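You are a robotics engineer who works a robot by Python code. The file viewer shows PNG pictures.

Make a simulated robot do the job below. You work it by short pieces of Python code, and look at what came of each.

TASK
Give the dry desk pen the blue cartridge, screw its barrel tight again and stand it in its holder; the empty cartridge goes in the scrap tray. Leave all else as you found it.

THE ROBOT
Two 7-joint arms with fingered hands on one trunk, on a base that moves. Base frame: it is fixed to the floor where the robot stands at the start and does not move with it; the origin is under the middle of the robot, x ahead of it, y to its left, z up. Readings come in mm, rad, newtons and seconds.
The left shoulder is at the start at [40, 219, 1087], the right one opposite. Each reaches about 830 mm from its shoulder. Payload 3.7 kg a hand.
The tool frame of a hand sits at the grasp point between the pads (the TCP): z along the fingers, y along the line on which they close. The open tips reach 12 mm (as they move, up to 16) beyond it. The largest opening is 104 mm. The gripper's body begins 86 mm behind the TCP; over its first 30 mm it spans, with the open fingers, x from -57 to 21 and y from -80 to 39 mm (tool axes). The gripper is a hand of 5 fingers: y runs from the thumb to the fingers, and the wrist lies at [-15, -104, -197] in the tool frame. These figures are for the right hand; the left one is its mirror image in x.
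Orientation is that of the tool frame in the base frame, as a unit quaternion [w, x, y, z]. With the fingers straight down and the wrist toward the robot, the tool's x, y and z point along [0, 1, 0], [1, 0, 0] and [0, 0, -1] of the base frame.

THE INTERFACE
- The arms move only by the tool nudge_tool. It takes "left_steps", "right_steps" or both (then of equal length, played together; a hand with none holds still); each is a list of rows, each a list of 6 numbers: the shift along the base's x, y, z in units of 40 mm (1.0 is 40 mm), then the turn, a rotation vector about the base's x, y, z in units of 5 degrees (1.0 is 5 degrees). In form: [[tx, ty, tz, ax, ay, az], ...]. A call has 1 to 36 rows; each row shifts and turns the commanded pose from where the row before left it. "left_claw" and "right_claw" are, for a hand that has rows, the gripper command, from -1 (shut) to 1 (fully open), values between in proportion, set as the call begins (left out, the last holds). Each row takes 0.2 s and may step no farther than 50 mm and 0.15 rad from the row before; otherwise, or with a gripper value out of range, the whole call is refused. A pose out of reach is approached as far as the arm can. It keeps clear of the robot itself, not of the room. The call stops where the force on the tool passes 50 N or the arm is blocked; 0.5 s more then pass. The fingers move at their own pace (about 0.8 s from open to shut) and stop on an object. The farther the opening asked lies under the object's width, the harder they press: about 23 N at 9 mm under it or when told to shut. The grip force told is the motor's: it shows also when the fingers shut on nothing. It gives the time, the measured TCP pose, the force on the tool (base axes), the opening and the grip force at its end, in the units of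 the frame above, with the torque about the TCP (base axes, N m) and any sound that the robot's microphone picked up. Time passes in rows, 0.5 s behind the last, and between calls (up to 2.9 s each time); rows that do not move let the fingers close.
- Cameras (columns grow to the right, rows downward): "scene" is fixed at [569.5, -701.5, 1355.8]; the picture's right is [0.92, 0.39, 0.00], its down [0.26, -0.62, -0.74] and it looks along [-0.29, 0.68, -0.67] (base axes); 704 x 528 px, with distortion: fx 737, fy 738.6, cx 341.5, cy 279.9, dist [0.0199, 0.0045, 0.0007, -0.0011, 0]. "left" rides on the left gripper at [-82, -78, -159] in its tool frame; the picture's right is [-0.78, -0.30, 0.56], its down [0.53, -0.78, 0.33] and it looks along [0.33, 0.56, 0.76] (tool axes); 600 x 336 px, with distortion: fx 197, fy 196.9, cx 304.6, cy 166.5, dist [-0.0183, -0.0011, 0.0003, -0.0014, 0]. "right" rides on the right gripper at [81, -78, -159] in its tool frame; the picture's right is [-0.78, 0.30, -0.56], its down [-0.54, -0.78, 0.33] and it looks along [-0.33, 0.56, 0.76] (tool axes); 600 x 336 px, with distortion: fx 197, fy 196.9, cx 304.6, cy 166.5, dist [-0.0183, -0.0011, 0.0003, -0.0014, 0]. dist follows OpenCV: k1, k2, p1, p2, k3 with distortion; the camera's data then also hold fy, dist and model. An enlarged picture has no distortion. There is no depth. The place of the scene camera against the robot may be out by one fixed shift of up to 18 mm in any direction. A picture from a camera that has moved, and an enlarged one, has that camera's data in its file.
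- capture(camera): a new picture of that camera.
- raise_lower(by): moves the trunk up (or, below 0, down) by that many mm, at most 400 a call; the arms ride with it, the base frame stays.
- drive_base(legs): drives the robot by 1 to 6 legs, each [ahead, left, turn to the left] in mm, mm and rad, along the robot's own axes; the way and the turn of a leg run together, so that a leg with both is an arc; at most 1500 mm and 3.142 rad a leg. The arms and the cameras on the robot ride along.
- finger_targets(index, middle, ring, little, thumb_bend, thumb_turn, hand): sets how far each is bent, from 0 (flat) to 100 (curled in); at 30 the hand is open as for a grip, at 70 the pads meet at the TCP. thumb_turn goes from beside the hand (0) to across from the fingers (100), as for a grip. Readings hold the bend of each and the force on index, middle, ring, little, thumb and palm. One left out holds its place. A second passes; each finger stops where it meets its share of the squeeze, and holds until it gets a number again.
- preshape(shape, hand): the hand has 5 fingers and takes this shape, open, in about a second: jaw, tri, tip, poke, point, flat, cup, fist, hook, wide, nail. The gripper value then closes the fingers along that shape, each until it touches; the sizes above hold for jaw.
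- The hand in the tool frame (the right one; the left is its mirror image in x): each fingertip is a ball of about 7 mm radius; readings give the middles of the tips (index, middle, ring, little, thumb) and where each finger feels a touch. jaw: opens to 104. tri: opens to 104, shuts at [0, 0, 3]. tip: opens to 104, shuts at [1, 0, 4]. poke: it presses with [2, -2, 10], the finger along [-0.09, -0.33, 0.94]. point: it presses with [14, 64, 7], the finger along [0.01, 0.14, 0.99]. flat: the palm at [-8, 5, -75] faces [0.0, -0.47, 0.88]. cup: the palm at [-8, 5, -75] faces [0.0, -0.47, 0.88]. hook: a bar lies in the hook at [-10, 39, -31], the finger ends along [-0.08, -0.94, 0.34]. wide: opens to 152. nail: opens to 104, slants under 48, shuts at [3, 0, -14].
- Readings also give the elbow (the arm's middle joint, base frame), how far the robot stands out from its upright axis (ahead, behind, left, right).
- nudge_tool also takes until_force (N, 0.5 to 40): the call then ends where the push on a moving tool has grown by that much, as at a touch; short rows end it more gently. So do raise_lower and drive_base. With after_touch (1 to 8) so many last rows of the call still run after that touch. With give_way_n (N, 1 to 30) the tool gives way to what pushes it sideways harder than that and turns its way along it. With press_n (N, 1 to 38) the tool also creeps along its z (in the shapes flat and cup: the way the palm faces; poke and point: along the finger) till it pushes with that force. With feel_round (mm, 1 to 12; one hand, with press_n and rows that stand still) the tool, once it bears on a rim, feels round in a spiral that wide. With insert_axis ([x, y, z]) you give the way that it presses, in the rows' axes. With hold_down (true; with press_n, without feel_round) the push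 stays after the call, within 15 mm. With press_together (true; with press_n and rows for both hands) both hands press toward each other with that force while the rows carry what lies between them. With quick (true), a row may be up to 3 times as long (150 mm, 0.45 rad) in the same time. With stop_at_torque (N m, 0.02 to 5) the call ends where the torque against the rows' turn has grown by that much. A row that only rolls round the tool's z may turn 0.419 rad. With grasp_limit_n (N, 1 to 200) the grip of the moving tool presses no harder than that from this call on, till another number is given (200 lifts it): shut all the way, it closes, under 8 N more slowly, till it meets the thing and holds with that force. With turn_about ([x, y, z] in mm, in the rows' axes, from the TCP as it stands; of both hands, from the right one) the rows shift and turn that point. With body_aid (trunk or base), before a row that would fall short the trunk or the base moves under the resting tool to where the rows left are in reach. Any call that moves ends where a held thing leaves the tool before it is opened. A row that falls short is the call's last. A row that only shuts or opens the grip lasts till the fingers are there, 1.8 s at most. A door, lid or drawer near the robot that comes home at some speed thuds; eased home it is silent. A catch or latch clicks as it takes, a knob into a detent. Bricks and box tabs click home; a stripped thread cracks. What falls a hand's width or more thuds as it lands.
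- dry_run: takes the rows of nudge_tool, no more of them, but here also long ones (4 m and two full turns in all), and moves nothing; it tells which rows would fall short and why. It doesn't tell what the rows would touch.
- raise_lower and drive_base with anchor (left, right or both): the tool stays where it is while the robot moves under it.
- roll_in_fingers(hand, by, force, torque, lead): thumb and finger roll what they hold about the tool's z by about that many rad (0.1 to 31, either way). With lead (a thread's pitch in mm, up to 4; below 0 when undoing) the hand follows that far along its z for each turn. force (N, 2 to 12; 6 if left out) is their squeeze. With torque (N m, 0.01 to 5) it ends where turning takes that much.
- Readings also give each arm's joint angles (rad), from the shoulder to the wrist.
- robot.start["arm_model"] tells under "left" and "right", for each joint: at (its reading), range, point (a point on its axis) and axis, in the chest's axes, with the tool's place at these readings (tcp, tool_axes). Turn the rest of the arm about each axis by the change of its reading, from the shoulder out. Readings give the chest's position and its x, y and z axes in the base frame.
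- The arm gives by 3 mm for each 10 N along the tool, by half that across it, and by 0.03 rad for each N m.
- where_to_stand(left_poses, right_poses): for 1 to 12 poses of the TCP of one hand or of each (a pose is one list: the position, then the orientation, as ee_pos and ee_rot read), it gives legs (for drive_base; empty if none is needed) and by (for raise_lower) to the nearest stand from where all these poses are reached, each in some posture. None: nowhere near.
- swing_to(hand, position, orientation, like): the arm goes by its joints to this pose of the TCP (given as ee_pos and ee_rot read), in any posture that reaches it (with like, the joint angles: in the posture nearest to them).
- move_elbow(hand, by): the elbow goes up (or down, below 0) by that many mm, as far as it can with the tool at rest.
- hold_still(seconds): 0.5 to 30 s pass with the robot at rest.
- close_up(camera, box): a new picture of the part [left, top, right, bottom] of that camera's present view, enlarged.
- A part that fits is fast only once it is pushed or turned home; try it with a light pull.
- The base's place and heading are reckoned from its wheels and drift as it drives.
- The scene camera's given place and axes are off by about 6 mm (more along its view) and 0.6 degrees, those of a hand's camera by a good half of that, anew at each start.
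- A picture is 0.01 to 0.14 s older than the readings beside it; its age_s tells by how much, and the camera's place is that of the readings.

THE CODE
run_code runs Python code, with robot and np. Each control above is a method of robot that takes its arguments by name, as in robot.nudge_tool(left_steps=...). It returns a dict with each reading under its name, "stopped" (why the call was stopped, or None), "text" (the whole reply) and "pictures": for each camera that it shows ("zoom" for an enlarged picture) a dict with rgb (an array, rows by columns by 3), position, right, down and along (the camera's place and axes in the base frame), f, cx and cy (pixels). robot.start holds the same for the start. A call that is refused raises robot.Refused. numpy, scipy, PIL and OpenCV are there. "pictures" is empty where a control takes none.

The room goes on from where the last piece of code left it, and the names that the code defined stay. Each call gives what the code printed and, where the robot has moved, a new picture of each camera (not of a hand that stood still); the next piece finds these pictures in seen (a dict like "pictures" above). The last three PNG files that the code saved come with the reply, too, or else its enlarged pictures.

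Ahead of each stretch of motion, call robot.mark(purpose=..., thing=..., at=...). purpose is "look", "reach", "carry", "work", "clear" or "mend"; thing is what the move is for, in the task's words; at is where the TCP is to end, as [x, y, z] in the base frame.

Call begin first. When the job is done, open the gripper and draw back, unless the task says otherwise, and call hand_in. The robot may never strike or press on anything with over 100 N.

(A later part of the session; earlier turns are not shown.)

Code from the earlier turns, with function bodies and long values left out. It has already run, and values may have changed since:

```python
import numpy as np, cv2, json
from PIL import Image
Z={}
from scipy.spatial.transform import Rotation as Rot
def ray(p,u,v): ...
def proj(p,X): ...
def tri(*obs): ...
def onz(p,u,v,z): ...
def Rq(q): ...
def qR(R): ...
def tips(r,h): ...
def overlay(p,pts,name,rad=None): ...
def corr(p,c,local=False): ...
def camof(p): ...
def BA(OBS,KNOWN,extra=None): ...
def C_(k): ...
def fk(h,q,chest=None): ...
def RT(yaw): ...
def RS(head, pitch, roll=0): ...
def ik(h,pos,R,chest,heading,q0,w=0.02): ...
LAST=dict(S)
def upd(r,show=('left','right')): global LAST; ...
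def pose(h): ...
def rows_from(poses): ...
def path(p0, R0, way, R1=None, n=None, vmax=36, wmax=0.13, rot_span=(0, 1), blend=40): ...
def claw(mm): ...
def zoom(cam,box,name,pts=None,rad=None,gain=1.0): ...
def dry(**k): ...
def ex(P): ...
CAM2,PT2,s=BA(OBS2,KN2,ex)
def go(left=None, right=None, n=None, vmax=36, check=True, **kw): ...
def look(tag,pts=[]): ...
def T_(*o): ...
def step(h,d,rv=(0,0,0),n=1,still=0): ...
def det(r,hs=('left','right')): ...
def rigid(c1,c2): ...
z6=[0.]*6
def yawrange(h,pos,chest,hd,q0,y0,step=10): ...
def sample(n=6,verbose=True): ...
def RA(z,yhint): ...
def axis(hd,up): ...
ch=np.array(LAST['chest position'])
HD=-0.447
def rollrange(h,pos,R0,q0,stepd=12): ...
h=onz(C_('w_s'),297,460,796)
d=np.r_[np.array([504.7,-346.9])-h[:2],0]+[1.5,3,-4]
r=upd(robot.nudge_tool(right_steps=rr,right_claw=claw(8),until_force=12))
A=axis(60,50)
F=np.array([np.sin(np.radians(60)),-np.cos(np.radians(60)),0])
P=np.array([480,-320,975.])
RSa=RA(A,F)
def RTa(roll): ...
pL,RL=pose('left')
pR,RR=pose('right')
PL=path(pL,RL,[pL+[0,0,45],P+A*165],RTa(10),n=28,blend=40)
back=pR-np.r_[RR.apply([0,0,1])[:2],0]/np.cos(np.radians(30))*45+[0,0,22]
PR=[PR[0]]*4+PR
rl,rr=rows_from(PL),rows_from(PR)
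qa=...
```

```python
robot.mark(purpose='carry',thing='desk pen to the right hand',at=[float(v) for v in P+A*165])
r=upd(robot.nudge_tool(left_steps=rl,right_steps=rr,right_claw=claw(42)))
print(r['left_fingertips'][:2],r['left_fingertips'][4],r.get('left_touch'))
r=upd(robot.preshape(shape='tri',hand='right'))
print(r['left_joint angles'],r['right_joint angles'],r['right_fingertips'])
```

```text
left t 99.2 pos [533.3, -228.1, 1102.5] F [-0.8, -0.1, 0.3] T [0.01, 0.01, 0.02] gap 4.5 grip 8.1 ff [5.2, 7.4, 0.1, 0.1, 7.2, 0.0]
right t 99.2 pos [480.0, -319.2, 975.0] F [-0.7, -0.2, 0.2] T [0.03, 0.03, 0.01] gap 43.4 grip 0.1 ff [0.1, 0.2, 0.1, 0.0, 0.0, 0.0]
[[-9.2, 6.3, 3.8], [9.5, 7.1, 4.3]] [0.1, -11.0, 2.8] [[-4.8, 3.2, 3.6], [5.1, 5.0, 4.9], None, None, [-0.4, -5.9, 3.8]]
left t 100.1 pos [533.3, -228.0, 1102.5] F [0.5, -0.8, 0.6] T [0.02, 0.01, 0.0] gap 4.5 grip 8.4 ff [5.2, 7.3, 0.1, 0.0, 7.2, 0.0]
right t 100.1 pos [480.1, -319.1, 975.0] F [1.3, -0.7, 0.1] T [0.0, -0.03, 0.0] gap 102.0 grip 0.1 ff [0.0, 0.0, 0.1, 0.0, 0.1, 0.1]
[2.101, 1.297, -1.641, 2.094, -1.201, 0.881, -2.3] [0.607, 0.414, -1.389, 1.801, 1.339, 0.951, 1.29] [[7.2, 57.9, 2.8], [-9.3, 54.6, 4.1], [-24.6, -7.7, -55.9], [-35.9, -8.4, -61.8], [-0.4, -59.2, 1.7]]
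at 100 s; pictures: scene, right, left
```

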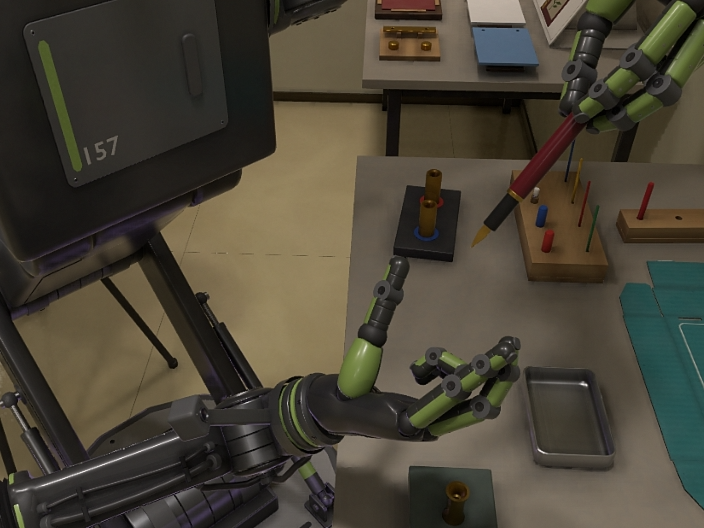

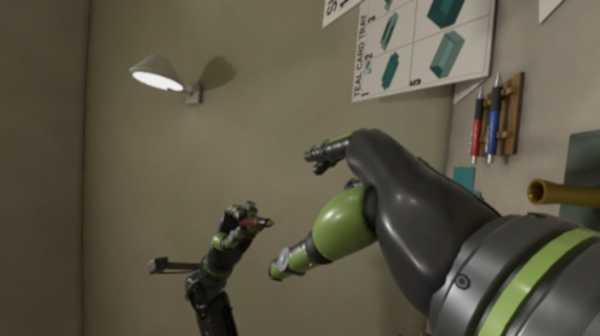

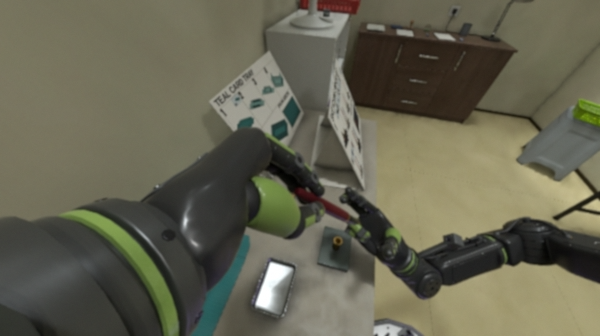

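```python
zoom('scene',[455,90,635,260],'x_s',gain=1.5)
zoom('left',[285,175,395,255],'x_l',gain=1.6)
zoom('right',[215,190,305,250],'x_r',gain=1.6)
```

```text
at 100 s; pictures: x_s.png, x_l.png, x_r.png
```

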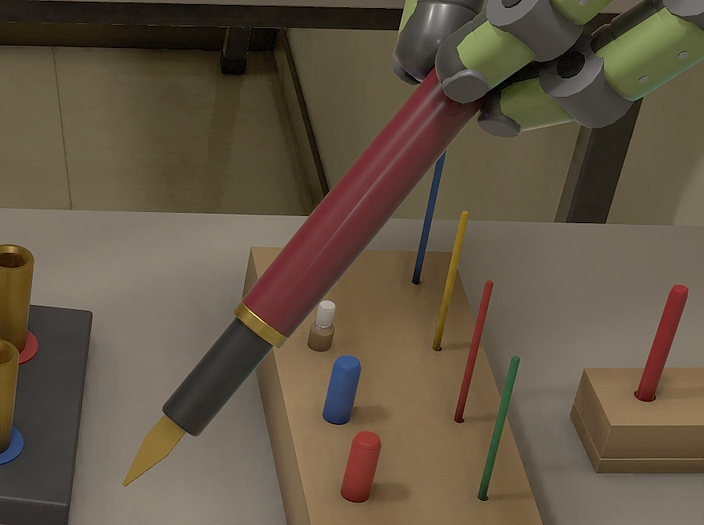

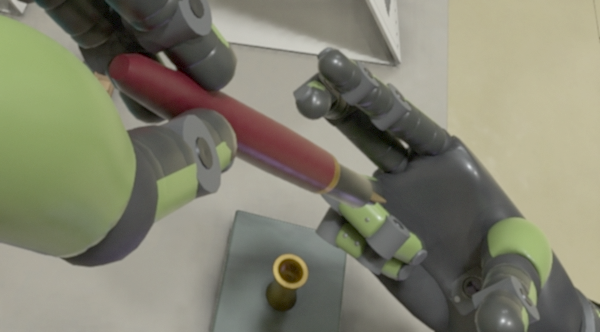

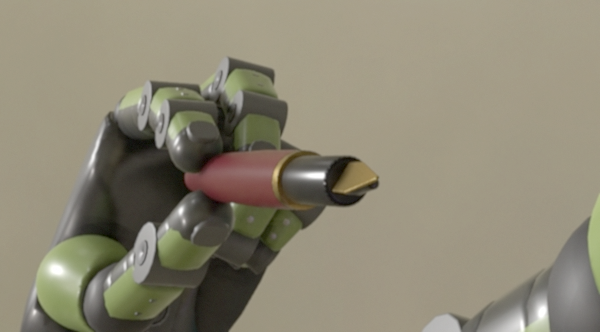

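```python
zoom('scene',[365,245,535,400],'x_s2',pts=tips(LAST,'right')[[0,1,4]],rad=6.5,gain=1.5)
zoom('scene',[400,455,505,528],'x_s3',gain=1.5)
zoom('left',[305,220,365,275],'x_l2',gain=1.6)
```

```text
at 100 s; pictures: x_s2.png, x_s3.png, x_l2.png
```

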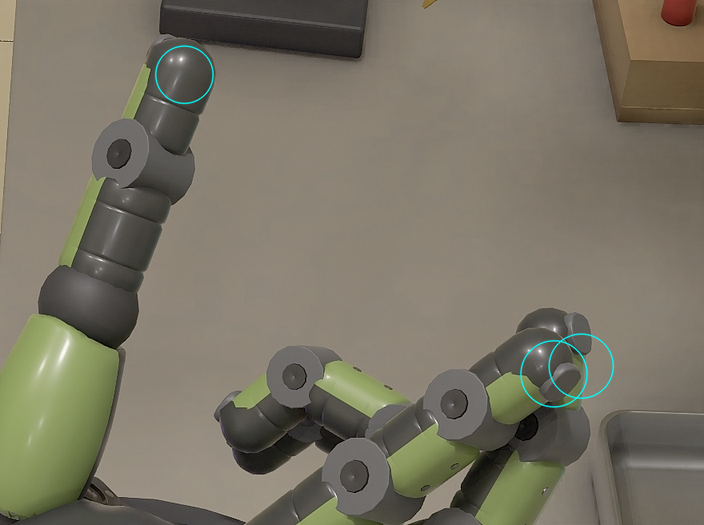

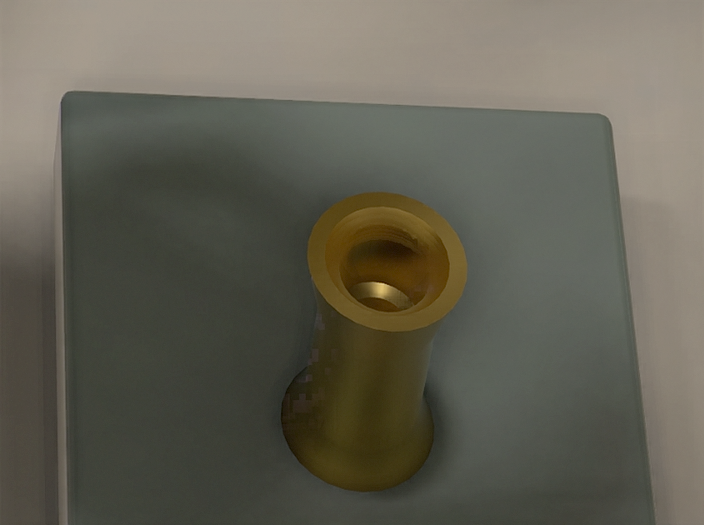

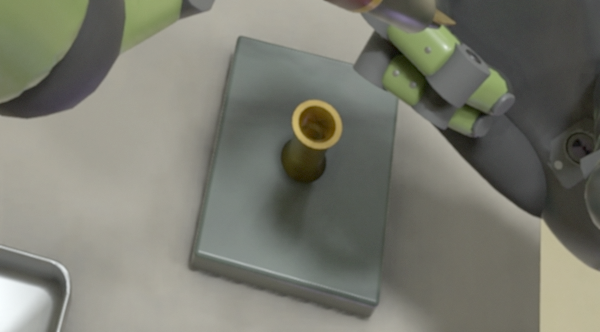

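```python
tRr=tips(LAST,'right');tLl=tips(LAST,'left')
OB3={'nib':[('x_s',124,486),('x_r',378,178),('x_l',385,202)],
 'end':[('x_s',181,422),('x_r',345,181),('x_l',366,190)],
 'ring':[('x_s',256,329),('x_r',299,180),('x_l',335,177)],
 'top':[('x_l',119,67),('x_r',192,181)],
 'rim':[('x_s3',387,262),('x_l2',317,124)],
 'c1':[('x_s3',610,115),('x_l2',196,252)],
 'c2':[('x_s3',63,92),('x_l2',378,303)],
 'jtop':[('j_s',368,114),('j_l',173,131)],
 'jrim':[('j_s',316,453),('j_l',361,203),('j_r2',297,164)],
 'jring':[('j_s',321,416),('j_r2',268,137)],
 'urim':[('u_s',345,438),('u_l',254,157),('u_r2',297,109)],
}
KN3=[('x_s2',182,70,tRr[4],1),('x_l',504,311,tRr[4],1.5),('x_s',426,52,tLl[4],1.5),('x_r',205,219,tLl[4],1.5),('x_r',195,144,tLl[0],1.5),('x_l',206,58,tLl[0],1),
 ('j_s',229,350,np.array([478.6,-357.5,805.2]),1),('j_r2',308,42,np.array([522.3,-378.6,804.5]),1),('j_s',298,63,np.array([482.9,-349,890.6]),1),('j_l',176,55,np.array([520.2,-386.6,889.4]),1)]
CAM3,PT3,s=BA(OB3,KN3,lambda P:[(P['c1'][2]-P['c2'][2])/.3,(P['rim'][2]-P['jrim'][2])/.3,(P['rim'][2]-P['urim'][2])/.3])
print(CAM3,s.cost)
for n in PT3: print(n,PT3[n].round(1))
pL,RL=pose('left');pR,RR=pose('right')
for n in('top','ring','end','nib'): print(n,'in L',RL.inv().apply(PT3[n]-pL).round(1),'in R',RR.inv().apply(PT3[n]-pR).round(1))
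```

```text
{'scene': array([-12.157,   0.29 ,  13.731,   0.   ,  -0.002,  -0.007]), 'left': array([-2.518,  2.297, -1.224, -0.004, -0.005,  0.01 ]), 'right': array([0.515, 1.255, 1.798, 0.001, 0.003, 0.001])} 20.156822185685513
nib [ 481.4 -287.6 1010.6]
end [ 489.6 -277.9 1025. ]
ring [ 500.2 -264.7 1045.4]
top [ 542.1 -216.2 1121.1]
rim [ 511.8 -343.   796.1]
c1 [ 530.3 -284.4  758.2]
c2 [ 460.  -310.5  758.2]
jtop [ 499.6 -366.4  906.8]
jrim [ 500.4 -366.5  796. ]
jring [ 500.2 -366.   807.6]
urim [ 502.5 -379.5  796.1]
top in L [ -0.5   1.8 -23.6] in R [  1.9   2.9 189.1]
ring in L [ -1.8 -10.1  74.9] in R [ 1.5 -9.4 90.7]
end in L [ -1.9 -12.6 101.2] in R [  1.2 -12.1  64.3]
nib in L [ -2.5 -14.9 120.3] in R [  1.5 -14.5  45.2]
at 100 s; pictures: none, as the robot has not moved
```

```python
CAM=CAM3
u=PT3['end']-PT3['top'];u/=np.linalg.norm(u)          # toward the nib
gp=PT3['ring']+u*13
def rot_between(a,b):
    a=a/np.linalg.norm(a);b=b/np.linalg.norm(b);c=np.cross(a,b);s_=np.linalg.norm(c)
    return Rot.from_rotvec(c/s_*np.arctan2(s_,a@b)) if s_>1e-9 else Rot.identity()
aS=RR.apply([0,0,1])
dR=rot_between(u,-aS);print(np.degrees(dR.magnitude()))
goal=pR+RR.apply([-0.5,-0.7,3.5])
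pL1=goal-dR.apply(gp-pL);RL1=dR*RL
robot.mark(purpose='carry',thing='pen section into the right fingers',at=[float(v) for v in pL1])
rl=rows_from(path(pL,RL,[pL1+aS*40,pL1],RL1,n=8,rot_span=(0,0.55),blend=15))
print(dry(left_steps=rl))
r=upd(robot.nudge_tool(left_steps=rl,right_steps=[z6]*len(rl),right_claw=claw(30)))
print(r['right_fingertips'],pL1)
zoom('scene',[415,255,515,345],'y_s',gain=1.5)
zoom('left',[300,180,400,250],'y_l',gain=1.6)
zoom('right',[245,165,345,255],'y_r',gain=1.6)
```

```text
6.849363528275841
['every row is in reach']
left t 102.0 pos [509.5, -267.9, 1044.5] F [0.8, 0.2, -0.1] T [0.06, -0.01, 0.0] gap 4.5 grip 8.0 ff [5.3, 7.4, 0.1, 0.1, 7.1, 0.1]
right t 102.0 pos [480.2, -319.1, 974.9] F [-0.9, -0.2, -0.4] T [0.03, 0.01, -0.01] gap 28.7 grip 0.0 ff [0.0, 0.0, 0.0, 0.1, 0.0, 0.1]
[[8.4, 21.8, 4.5], [-9.5, 22.1, 4.0], [-24.6, -7.7, -55.9], [-36.3, -7.8, -61.4], [0.6, -23.1, 3.6]] [ 510.652 -267.314 1044.707]
at 102 s; pictures: scene, right, left, y_s.png, y_l.png, y_r.png
```

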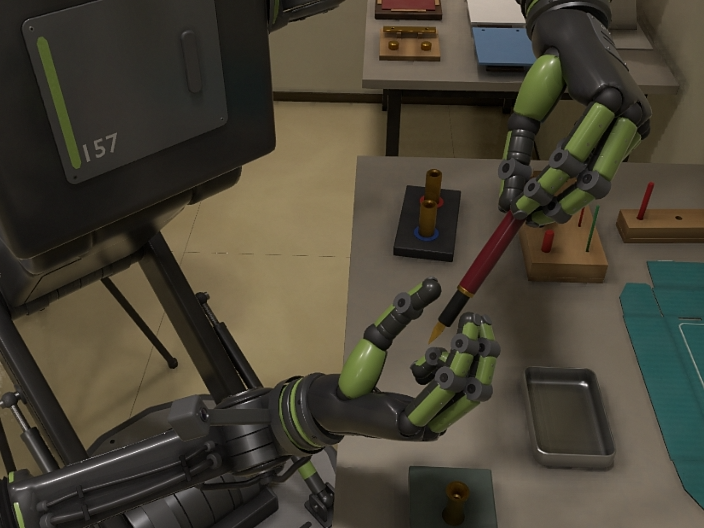

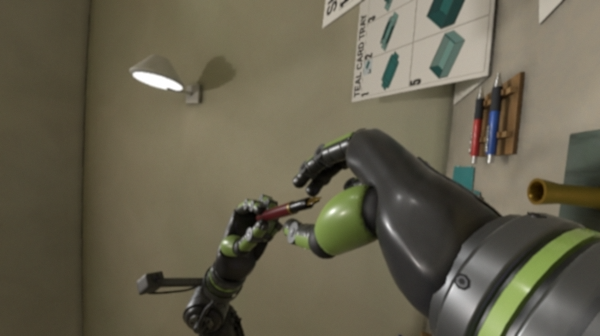

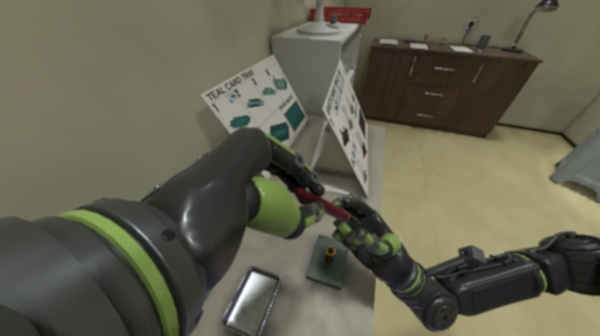

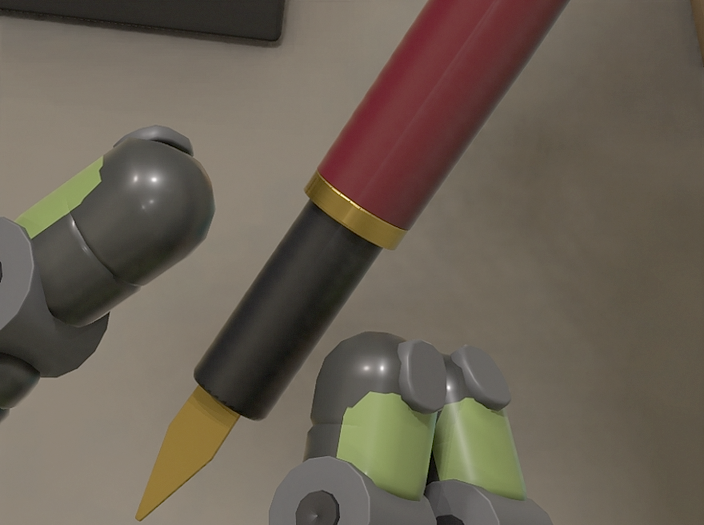

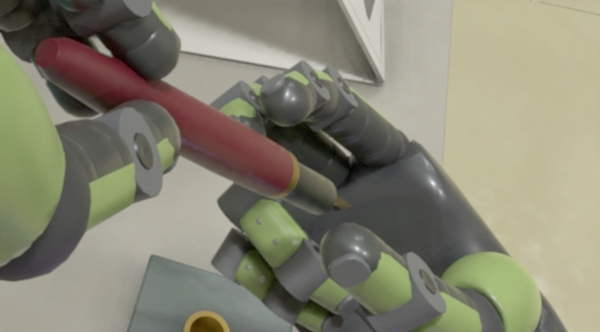

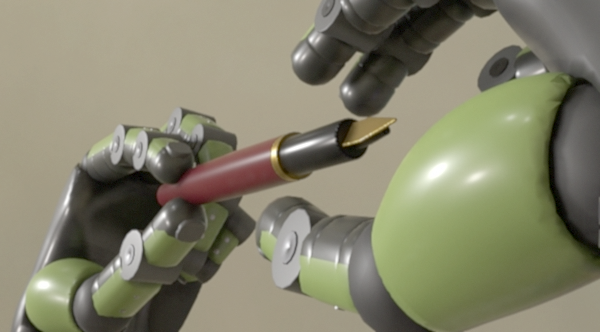

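```python
pR,RR=pose('right');pL,RL=pose('left')
def inR(X): return pose('right')[1].inv().apply(X-pose('right')[0]).round(1)
def inL(X): return pose('left')[1].inv().apply(X-pose('left')[0]).round(1)
for n,o in dict(ring=[('y_s',348,219),('y_r',291,157),('y_l',295,177)],end=[('y_s',228,396),('y_r',353,138),('y_l',327,196)],nib=[('y_s',138,519),('y_r',396,121),('y_l',352,207)],
  top=[('y_l',47,54),('y_r',161,196)],thumb=[('y_s',153,197),('y_l',349,251),('y_r',288,229)],idx=[('y_s',372,390),('y_r',314,62),('y_l',284,102)],mid=[('y_r',362,92),('y_l',238,110)]).items():
    X,e=T_(*o);print(n,X,e,inR(X),inL(X))
```

```text
ring [ 483.8 -309.9  987.2] [1.4, 0.3, 1.3] [ 0.4 -1.4 15.7] [-2.  -9.8 74.9]
end [ 476.6 -324.1  965.9] [0.3, 0.6, 0.5] [ -1.1  -0.7 -10.8] [ -0.6 -12.2 101.3]
nib [ 470.5 -335.   952.1] [0.8, 0.4, 0.9] [ -0.4  -0.6 -29.4] [ -1.5 -14.1 119.8]
top [ 517.6 -255.2 1062.6] [0.5, 0.5] [ -0.2   0.8 114.8] [  0.3   3.4 -23.3]
thumb [ 461.1 -305.5  978. ] [1.3, 1.6, 0.7] [  0.3 -23.3   3.9] [ -5.7 -32.5  84.2]
idx [ 496.7 -333.1  983.9] [1.3, 0.3, 1.4] [ 8.7 21.3  4.3] [-6.4 12.7 88.8]
mid [ 507.6 -322.7  976.4] [3.7, 3.7] [-7.2 25.5  7.9] [10.  14.5 85.6]
at 102 s; pictures: none, as the robot has not moved
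```

```python
robot.mark(purpose='work',thing='hold the pen section',at=[480,-319,975])
r=upd(robot.nudge_tool(right_steps=[z6]*6,right_claw=-1,grasp_limit_n=15))
def g3(r,hs=('left','right')):
    for h in hs:
        t=r[h+'_fingertips'];print(h,'tips',t[0],t[1],t[4],'touch',r.get(h+'_touch'),'ff',r[h+'_finger forces'],'grip',r[h+'_finger_force'])
g3(r)
m0,r=sample(3);g3(r)
zoom('scene',[415,255,515,345],'z_s',gain=1.5)
zoom('right',[245,165,345,255],'z_r',gain=1.6)
```

```text
left t 104.6 pos [509.7, -267.6, 1044.6] F [0.1, 0.2, -1.1] T [-0.02, -0.02, 0.06] gap 4.5 grip 8.6 ff [5.1, 8.2, 0.0, 0.1, 7.1, 0.0]
right t 104.6 pos [480.1, -318.9, 975.1] F [0.3, -0.3, -0.7] T [0.01, 0.02, 0.0] gap 0.0 grip 11.0 ff [0.7, 5.0, 0.1, 0.0, 6.3, 0.0]
left tips [-9.2, 6.3, 3.8] [8.2, 5.6, 3.7] [-0.6, -10.5, 2.7] touch [[-5.2, 2.3, 4.0], [4.7, 3.4, 6.2], None, None, [0.7, -6.4, 2.9]] ff [5.1, 8.2, 0.0, 0.1, 7.1, 0.0] grip 8.6
right tips [8.7, 1.3, 3.1] [-9.0, 3.6, 2.6] [1.2, -2.0, 0.5] touch [[7.3, 9.5, -9.8], [-3.3, 7.2, 0.1], None, None, [1.1, 1.4, 0.5]] ff [0.7, 5.0, 0.1, 0.0, 6.3, 0.0] grip 11.0
TL [-0.02  -0.02   0.037] TR [-0.003 -0.013  0.003] FL [ 0.4 -0.4 -0.5] FR [-0.4  0.4  0.1] grip [9.5 9.7 9.6] [10.7 10.5 10.3] sdT 0.015
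left tips [-8.0, 6.7, 4.6] [9.0, 7.1, 4.4] [-0.2, -10.8, 2.4] touch [[-5.2, 4.4, 4.2], [5.0, 4.0, 7.8], None, None, [-0.4, -6.8, 2.7]] ff [7.3, 10.5, 0.0, 0.0, 8.2, 0.0] grip 9.6
right tips [8.7, 1.3, 3.1] [-9.0, 3.6, 2.6] [1.2, -2.0, 0.5] touch [[6.7, 10.3, -10.2], [-3.3, 7.2, -0.5], None, None, [0.8, 1.8, 1.6]] ff [0.6, 4.9, 0.0, 0.0, 6.6, 0.0] grip 10.3
at 106 s; pictures: scene, right, z_s.png, z_r.png
```

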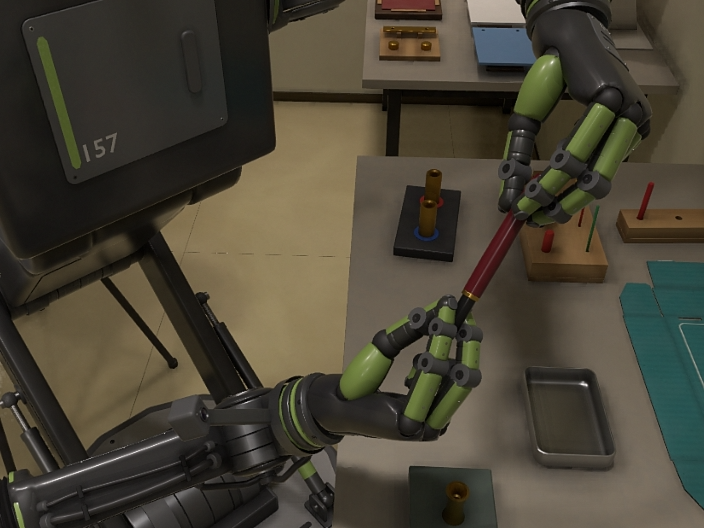

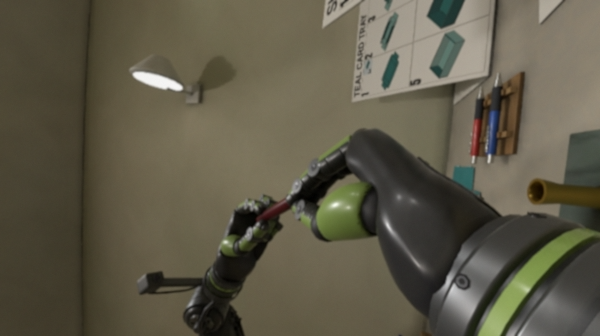

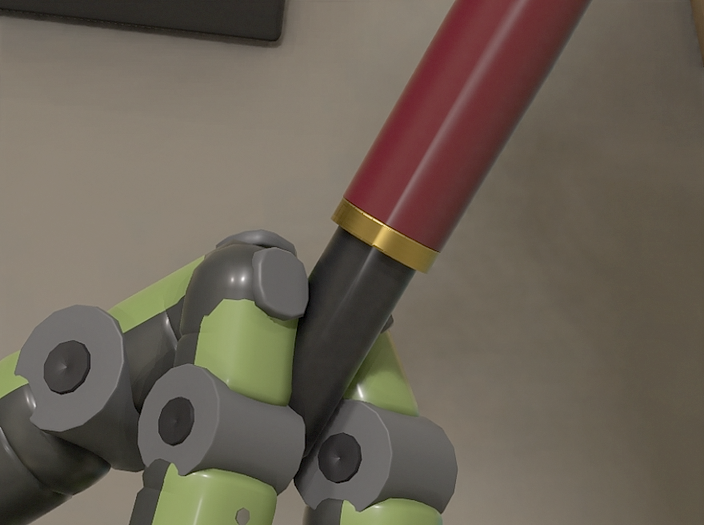

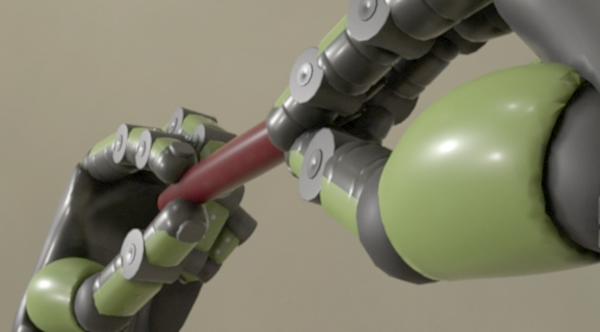

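```python
zoom('left',[325,190,385,245],'z_l',gain=1.8)
zoom('scene',[415,290,485,365],'z_s2',gain=1.8)
zoom('right',[285,175,345,225],'z_r2',gain=1.8)
```

```text
at 106 s; pictures: z_l.png, z_s2.png, z_r2.png
```

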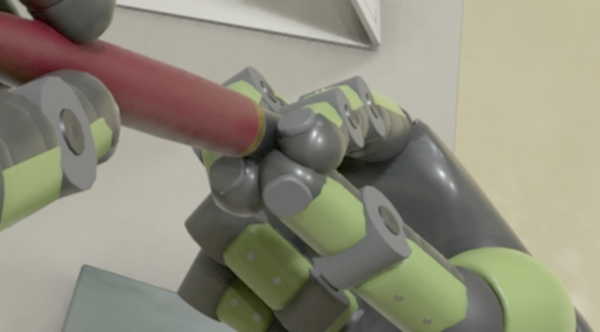

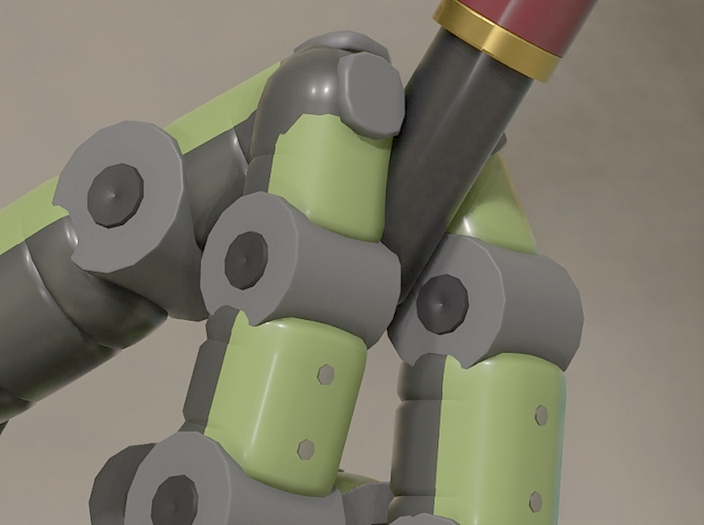

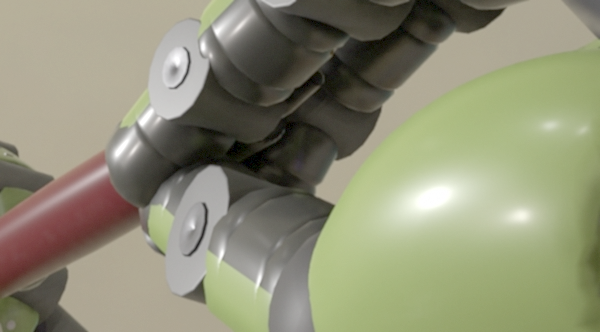

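```python
def penaxis():
    pL,RL=pose('left');pR,RR=pose('right')
    a_=pL+RL.apply(cL);b_=pR+RR.apply(cR);u=a_-b_;return a_,u/np.linalg.norm(u)
cL=np.array([-0.2,0,3.5]);cR=np.array([0.5,6.0,0])
def twist(deg,rise=0,n=None,**kw):
    # deg>0: counter-clockwise seen from the barrel's end (undo)
    a_,u=penaxis();n=n or int(np.ceil(abs(deg)/8.0))
    return upd(robot.nudge_tool(left_steps=step('l',u*rise,u*deg,n=n),turn_about=[float(v) for v in a_-pose('left')[0]],**kw))
zoom('right',[305,180,340,205],'nib0',gain=2.6)
robot.mark(purpose='work',thing='unscrew the barrel',at=[510,-268,1045])
r=twist(35);g3(r)
m1,r=sample(4);u=penaxis()[1];print('axial T L,R',m1[:3]@u,m1[3:6]@u)
zoom('right',[305,180,340,205],'nib1',gain=2.6)
zoom('scene',[415,255,515,345],'z_s',gain=1.5)
```

```text
left t 107.6 pos [509.9, -268.1, 1045.8] F [0.2, -0.7, -1.2] T [0.01, -0.04, 0.02] gap 3.9 grip 10.2 ff [6.8, 9.4, 0.1, 0.0, 7.7, 0.0]
right t 107.6 pos [480.1, -319.3, 975.1] F [-0.3, 0.4, 0.2] T [0.01, 0.03, -0.02] gap 0.0 grip 10.5 ff [1.2, 0.4, 0.0, 0.0, 0.0, 0.0]
left tips [-8.0, 6.7, 4.6] [9.0, 7.1, 4.4] [1.4, -10.7, 3.4] touch [[-3.9, 4.2, 4.3], [5.4, 4.4, 6.1], None, None, [0.8, -5.8, 2.9]] ff [6.8, 9.4, 0.1, 0.0, 7.7, 0.0] grip 10.2
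right tips [8.7, 1.3, 3.1] [-9.1, 3.4, 2.3] [1.8, -1.0, 1.1] touch [[8.4, 10.8, -9.0], [-1.9, 14.3, -7.3], None, None, None] ff [1.2, 0.4, 0.0, 0.0, 0.0, 0.0] grip 10.5
TL [ 0.038 -0.022  0.04 ] TR [ 0.002  0.012 -0.012] FL [ 0.8  0.2 -0.6] FR [-0.5 -0.2  0.2] grip [9.5 9.7 9.5 9.1] [10.6 11.5 12.1 10.6] sdT 0.013
axial T L,R 0.027659740929747056 -0.0016304879638384501
at 110 s; pictures: scene, left, nib0.png, nib1.png, z_s.png
```

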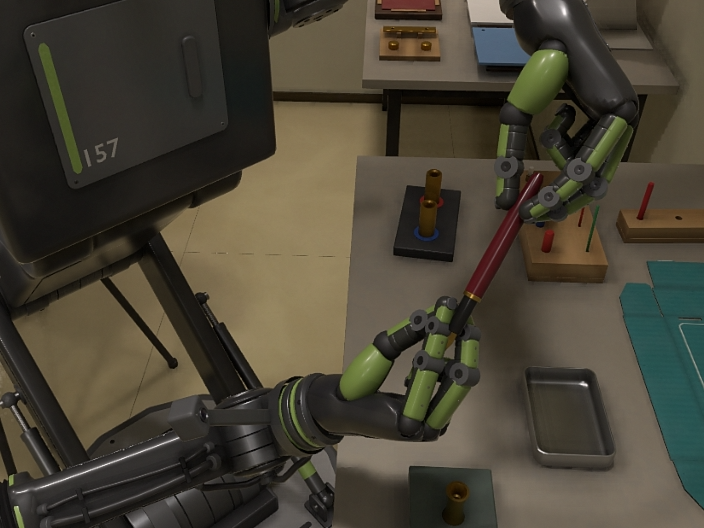

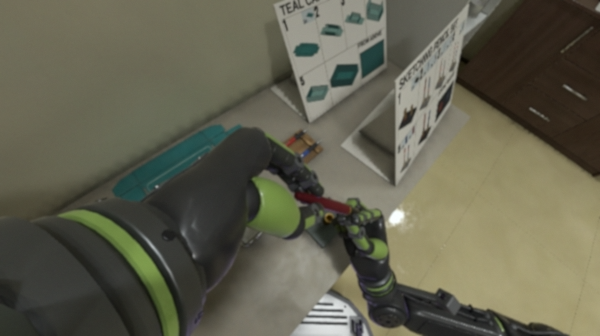

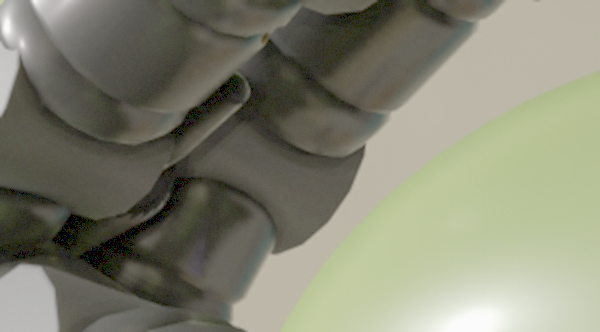

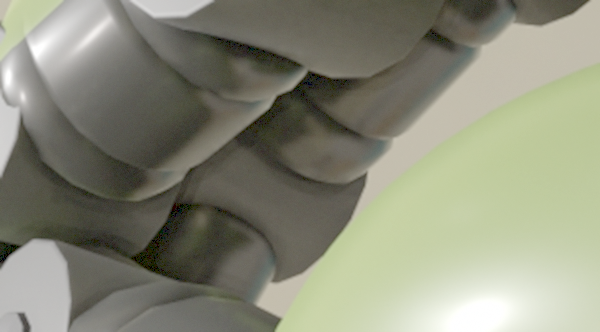

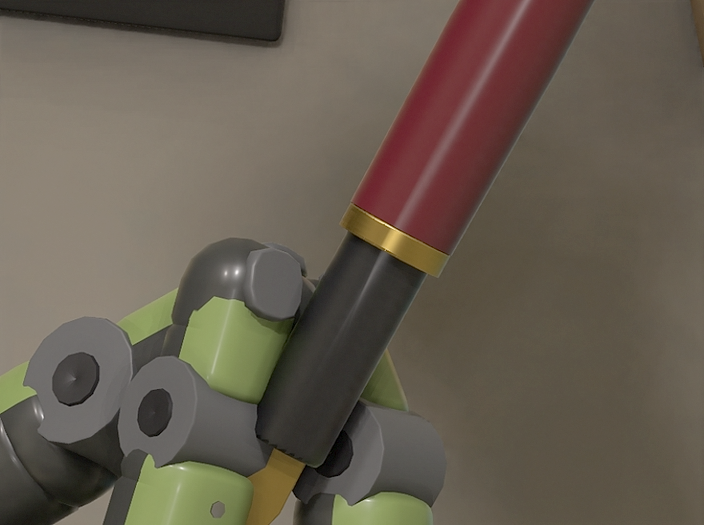

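```python
c=proj(corr(seen['scene'],CAM['scene']),C_('z_s')['position']+0*A) if False else None
zoom('scene',[455,283,488,311],'junc',gain=1.8)
im=cv2.resize(Z['y_s']['rgb'][150:290,280:440],None,fx=4,fy=4,interpolation=cv2.INTER_CUBIC);Image.fromarray((255*(im/255.)**(1/1.8)).astype(np.uint8)).save('junc2.png')
print(Z['y_s']['f'],(PT3['ring']-C_('y_s')['position'])@C_('y_s')['along'],(np.array([483.8,-309.9,987.2])-C_('y_s')['position'])@C_('y_s')['along'])
```

```text
4310.4 512.6012982709015 525.6103413969815
at 110 s; pictures: junc.png, junc2.png
```

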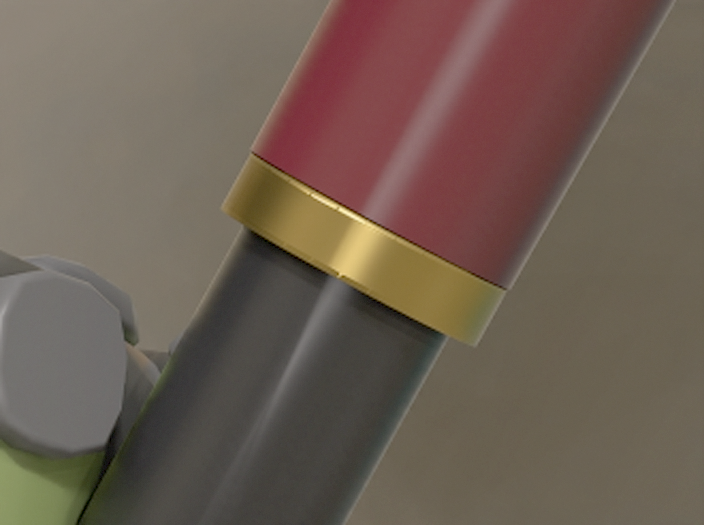

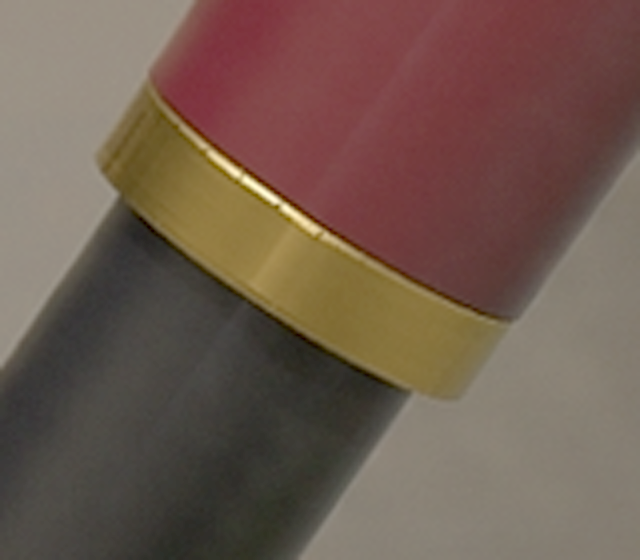

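```python
robot.mark(purpose='mend',thing='regrip the pen section in a narrower finger groove',at=[525,-240,1083])
pL,RL=pose('left');pR,RR=pose('right')
a_=pL+RL.apply(cL);b_=pR+RR.apply([1,12,-5]);u=a_-b_;u/=np.linalg.norm(u)
r=upd(robot.nudge_tool(left_steps=rows_from(path(pL,RL,[pL+u*44],None,n=5))))
g3(r,('left',))
r=upd(robot.nudge_tool(right_steps=[z6],right_claw=claw(2)))
g3(r,('right',))
r=upd(robot.finger_targets(index=68,thumb_bend=52,hand='right'))
g3(r,('right',));print(r['right_bend'])
zoom('scene',[415,180,575,345],'A_s',gain=1.5)
zoom('left',[285,175,395,255],'A_l',gain=1.6)
zoom('right',[225,170,335,255],'A_r',gain=1.6)
```

```text
STOPPED: stopped in row 2 (right hand): the held thing left the tool; the commanded pose is now the measured one
left t 110.4 pos [512.0, -268.6, 1045.6] F [0.6, 0.7, 0.0] T [-0.01, -0.04, 0.05] gap 4.5 grip 8.5 ff [7.8, 9.5, 0.0, 0.0, 7.0, 0.0]
right t 110.4 pos [480.1, -319.4, 974.7] F [0.4, -0.1, -0.4] T [0.02, -0.04, -0.01] gap 0.0 grip 9.9 ff [0.8, 0.3, 0.0, 0.0, 0.1, 0.0]
left tips [-8.6, 6.6, 4.0] [7.4, 6.9, 3.2] [-0.1, -12.2, 3.3] touch [[-4.1, 4.2, 4.7], [4.4, 3.9, 6.3], None, None, [-0.2, -6.7, 2.9]] ff [7.8, 9.5, 0.0, 0.0, 7.0, 0.0] grip 8.5
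left t 111.1 pos [512.4, -268.4, 1045.4] F [1.2, 0.0, -0.1] T [0.01, -0.07, 0.05] gap 4.5 grip 8.3 ff [7.7, 9.8, 0.0, 0.1, 7.2, 0.0]
right t 111.1 pos [480.0, -319.3, 974.9] F [-0.4, 0.1, -0.7] T [-0.02, -0.01, -0.03] gap 0.0 grip 14.9 ff [1.1, 0.6, 0.0, 0.0, 0.0, 0.0]
right tips [6.4, -0.4, 3.1] [-10.1, 0.7, 2.1] [1.0, 1.1, 0.7] touch [[4.2, 13.1, -9.6], [-2.3, 16.9, -7.2], None, None, None] ff [1.1, 0.6, 0.0, 0.0, 0.0, 0.0] grip 14.9
left t 112.4 pos [512.4, -268.5, 1045.5] F [0.2, 1.2, -0.3] T [0.01, -0.02, 0.03] gap 4.5 grip 8.4 ff [7.6, 9.5, 0.1, 0.0, 7.2, 0.0]
right t 112.4 pos [480.1, -319.3, 974.8] F [-0.2, 0.6, 0.4] T [0.01, 0.0, 0.03] gap 20.7 grip 0.2 ff [0.6, 0.0, 0.0, 0.1, 0.0, 0.0]
right tips [8.1, 2.0, 4.7] [-9.9, -5.1, -0.2] [-4.2, -32.3, 2.5] touch [[6.1, 15.1, -9.7], None, None, None, None] ff [0.6, 0.0, 0.0, 0.1, 0.0, 0.0] grip 0.2
[71.0, 74.0, 100.0, 100.0, 58.0, 100.0]
at 112 s; pictures: scene, right, A_s.png, A_l.png, A_r.png
```

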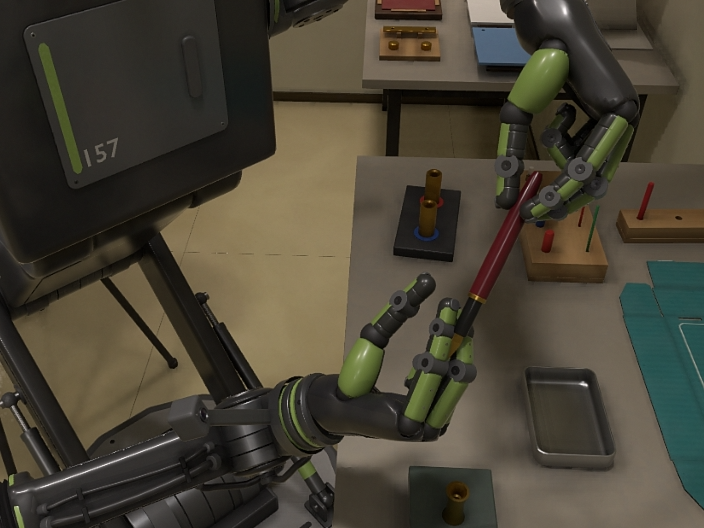

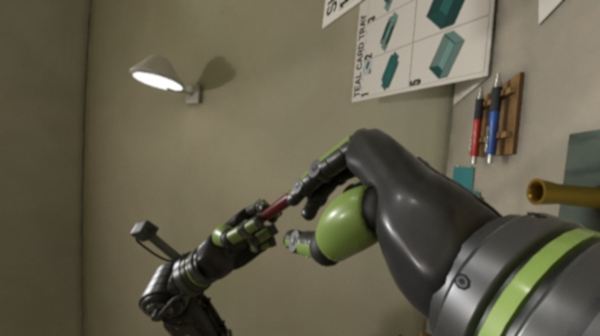

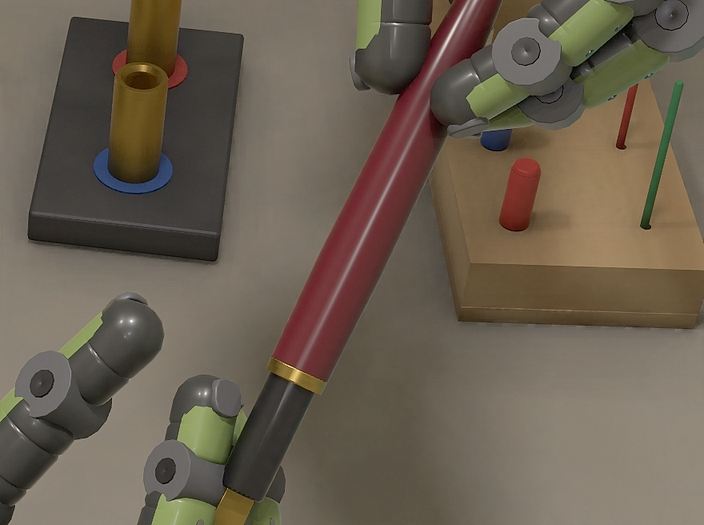

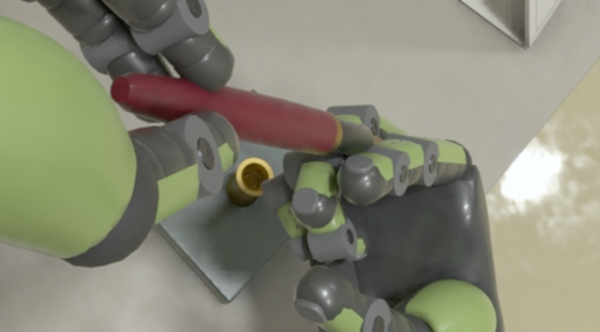

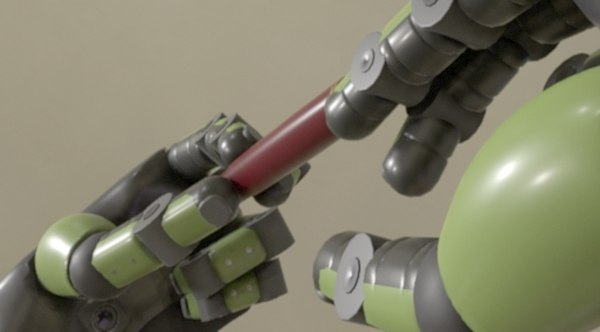

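```python
def must(r):
    if r.get('stopped'): raise RuntimeError('stopped: '+r['stopped'])
    return r
ring=T_(('A_s',293,383),('A_l',341,137));print(ring,inR(ring[0]))
pL,RL=pose('left');a_=pL+RL.apply(cL);u=a_-ring[0];u/=np.linalg.norm(u)
r=must(upd(robot.nudge_tool(left_steps=rows_from(path(pL,RL,[pL+u*58],None,n=6)))))
g3(r);print(r['right_bend'])
zoom('scene',[425,130,585,345],'B_s',gain=1.5)
zoom('left',[285,170,395,250],'B_l',gain=1.6)
zoom('right',[215,170,335,255],'B_r',gain=1.6)
```

```text
(array([ 494.6, -320.9,  993.1]), [1.7, 1.7]) [ 7.3 13.4 17.7]
left t 114.2 pos [524.4, -227.8, 1082.9] F [0.0, 0.4, -0.7] T [0.0, 0.01, -0.05] gap 5.0 grip 8.0 ff [6.7, 9.8, 0.0, 0.1, 7.7, 0.1]
right t 114.2 pos [480.2, -319.1, 975.0] F [-0.6, -0.7, -0.4] T [0.0, 0.01, -0.03] gap 32.9 grip 0.0 ff [0.1, 0.0, 0.1, 0.0, 0.0, 0.0]
left tips [-7.6, 8.1, 3.8] [9.5, 7.3, 3.6] [-0.9, -10.7, 1.9] touch [[-4.5, 3.9, 3.9], [4.6, 4.2, 6.7], None, None, [0.3, -5.6, 3.3]] ff [6.7, 9.8, 0.0, 0.1, 7.7, 0.1] grip 8.0
right tips [7.0, 15.1, 8.2] [-9.9, -5.1, -0.2] [-4.2, -32.3, 2.5] touch None ff [0.1, 0.0, 0.1, 0.0, 0.0, 0.0] grip 0.0
[59.0, 74.0, 100.0, 100.0, 58.0, 100.0]
at 114 s; pictures: scene, right, left, B_s.png, B_l.png, B_r.png
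```

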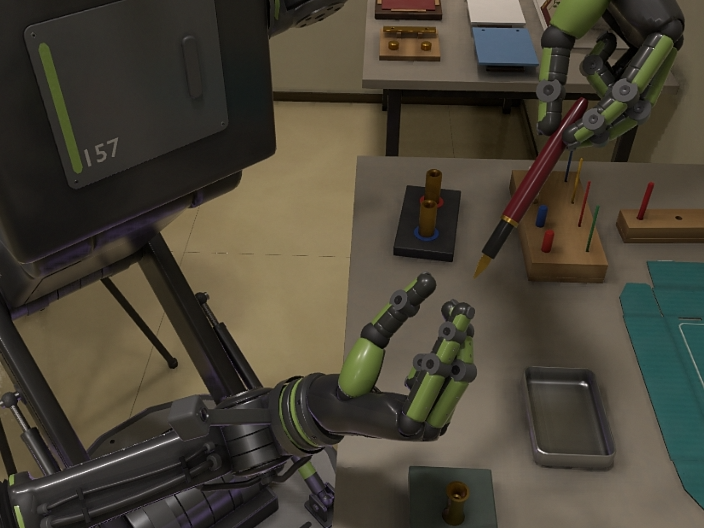

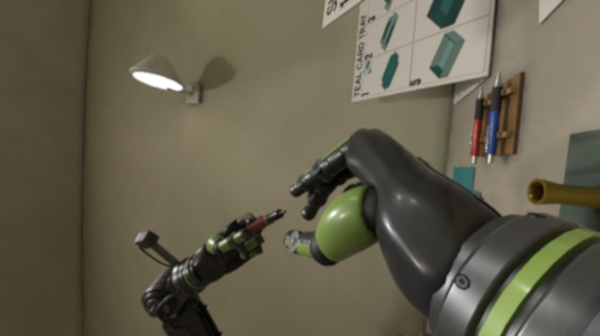

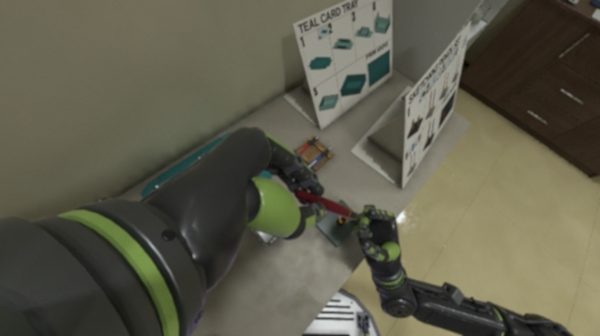

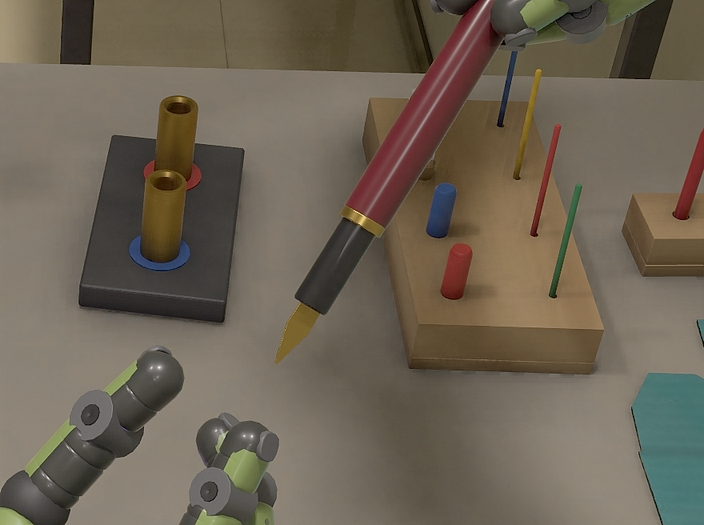

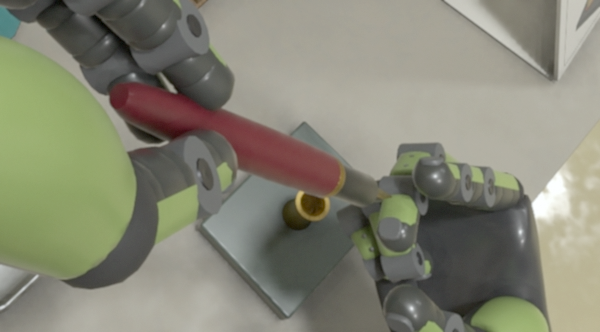

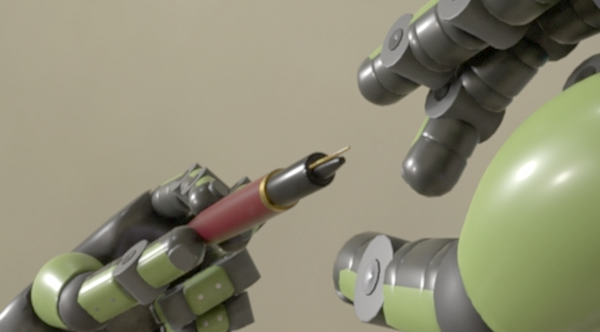

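```python
M={}
for n,o in dict(ring=[('B_s',360,225),('B_r',273,190),('B_l',343,180)],end=[('B_s',311,305),('B_r',322,168),('B_l',377,192)],nib=[('B_s',276,363),('B_r',350,147),('B_l',393,195)],
  top=[('B_l',120,97)]).items():
    if len(o)>1:
        X,e=T_(*o);M[n]=X;print(n,X,e,inR(X),inL(X))
zoom('scene',[500,85,610,185],'B_s2',gain=1.5)
```

```text
ring [ 500.  -276.1 1031.5] [1.8, 1.5, 1.7] [ 0.4 -4.  73.6] [-7.2 -8.6 73.8]
end [ 493.8 -292.3 1010.3] [1.3, 1.7, 2.0] [-0.2 -1.4 46.3] [ -7.3  -8.7 101.2]
nib [ 489.9 -303.9  996.8] [0.6, 0.5, 0.7] [ 0.3  0.9 28.3] [ -8.4  -8.7 119.4]
at 114 s; pictures: B_s2.png
```

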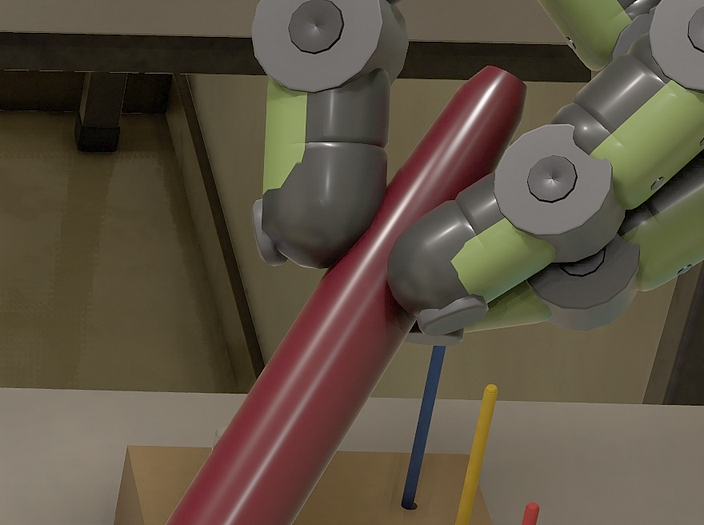

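```python
X,e=T_(('B_s2',506,76),('B_l',120,97));M['top']=X;print(X,e,inL(X),inR(X))
for n,o in dict(ring=[('B_s',360,225),('B_r',273,190)],end=[('B_s',311,305),('B_r',322,168)],nib=[('B_s',276,363),('B_r',350,147)]).items():
    X,e=T_(*o);print('SR',n,X,e,inR(X),inL(X))
for n,o in dict(ring=[('B_s',360,225),('B_l',343,180)],end=[('B_s',311,305),('B_l',377,192)],nib=[('B_s',276,363),('B_l',393,195)],Lthumb=[('B_s2',326,205),('B_l',205,163)],Lidx=[('B_s2',446,258),('B_l',204,79)]).items():
    X,e=T_(*o);print('SL',n,X,e,inR(X),inL(X))
print(LAST['left_ee_pos'],LAST['left_ee_rot'],Z['B_l']['position'],inL(Z['B_l']['position']))
```

```text
[ 528.6 -214.5 1100.9] [0.3, 0.3] [ -0.3  -0.8 -22.8] [ -6.5  -9.6 170.3]
SR ring [ 500.9 -274.5 1031.1] [1.1, 1.1] [-1.2 -4.  74.5] [-5.7 -7.8 73. ]
SR end [ 494.6 -290.4 1009.7] [0.5, 0.5] [-2.1 -1.7 47.2] [ -5.5  -8.1 100.3]
SR nib [ 489.5 -303.7  996.5] [0.3, 0.3] [ 0.1  0.5 28. ] [ -8.1  -9.  119.6]
SL ring [ 500.5 -277.2 1032.2] [1.4, 1.4] [ 1.4 -3.  73.7] [-8.5 -8.1 73.8]
SL end [ 493.8 -293.2 1012.4] [0.9, 0.9] [ 1.8 -1.  47.4] [ -9.3  -9.  100.1]
SL nib [ 489.9 -304.2  997.4] [0.5, 0.5] [ 0.9  1.1 28.6] [ -9.   -8.8 119.1]
SL Lthumb [ 511.  -229.1 1085.6] [0.1, 0.1] [  0.  -17.7 144.8] [ -2.3 -13.4   1.6]
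SL Lidx [ 528.6 -237.3 1086.5] [0.9, 0.9] [ -0.8   1.7 146.5] [-9.9  4.5  1.9]
[524.4, -227.8, 1082.9] [0.146, 0.683, 0.65, -0.3] [ 483.6 -190.9 1270.9] [ -82.2  -79.8 -158.9]
at 114 s; pictures: none, as the robot has not moved
```

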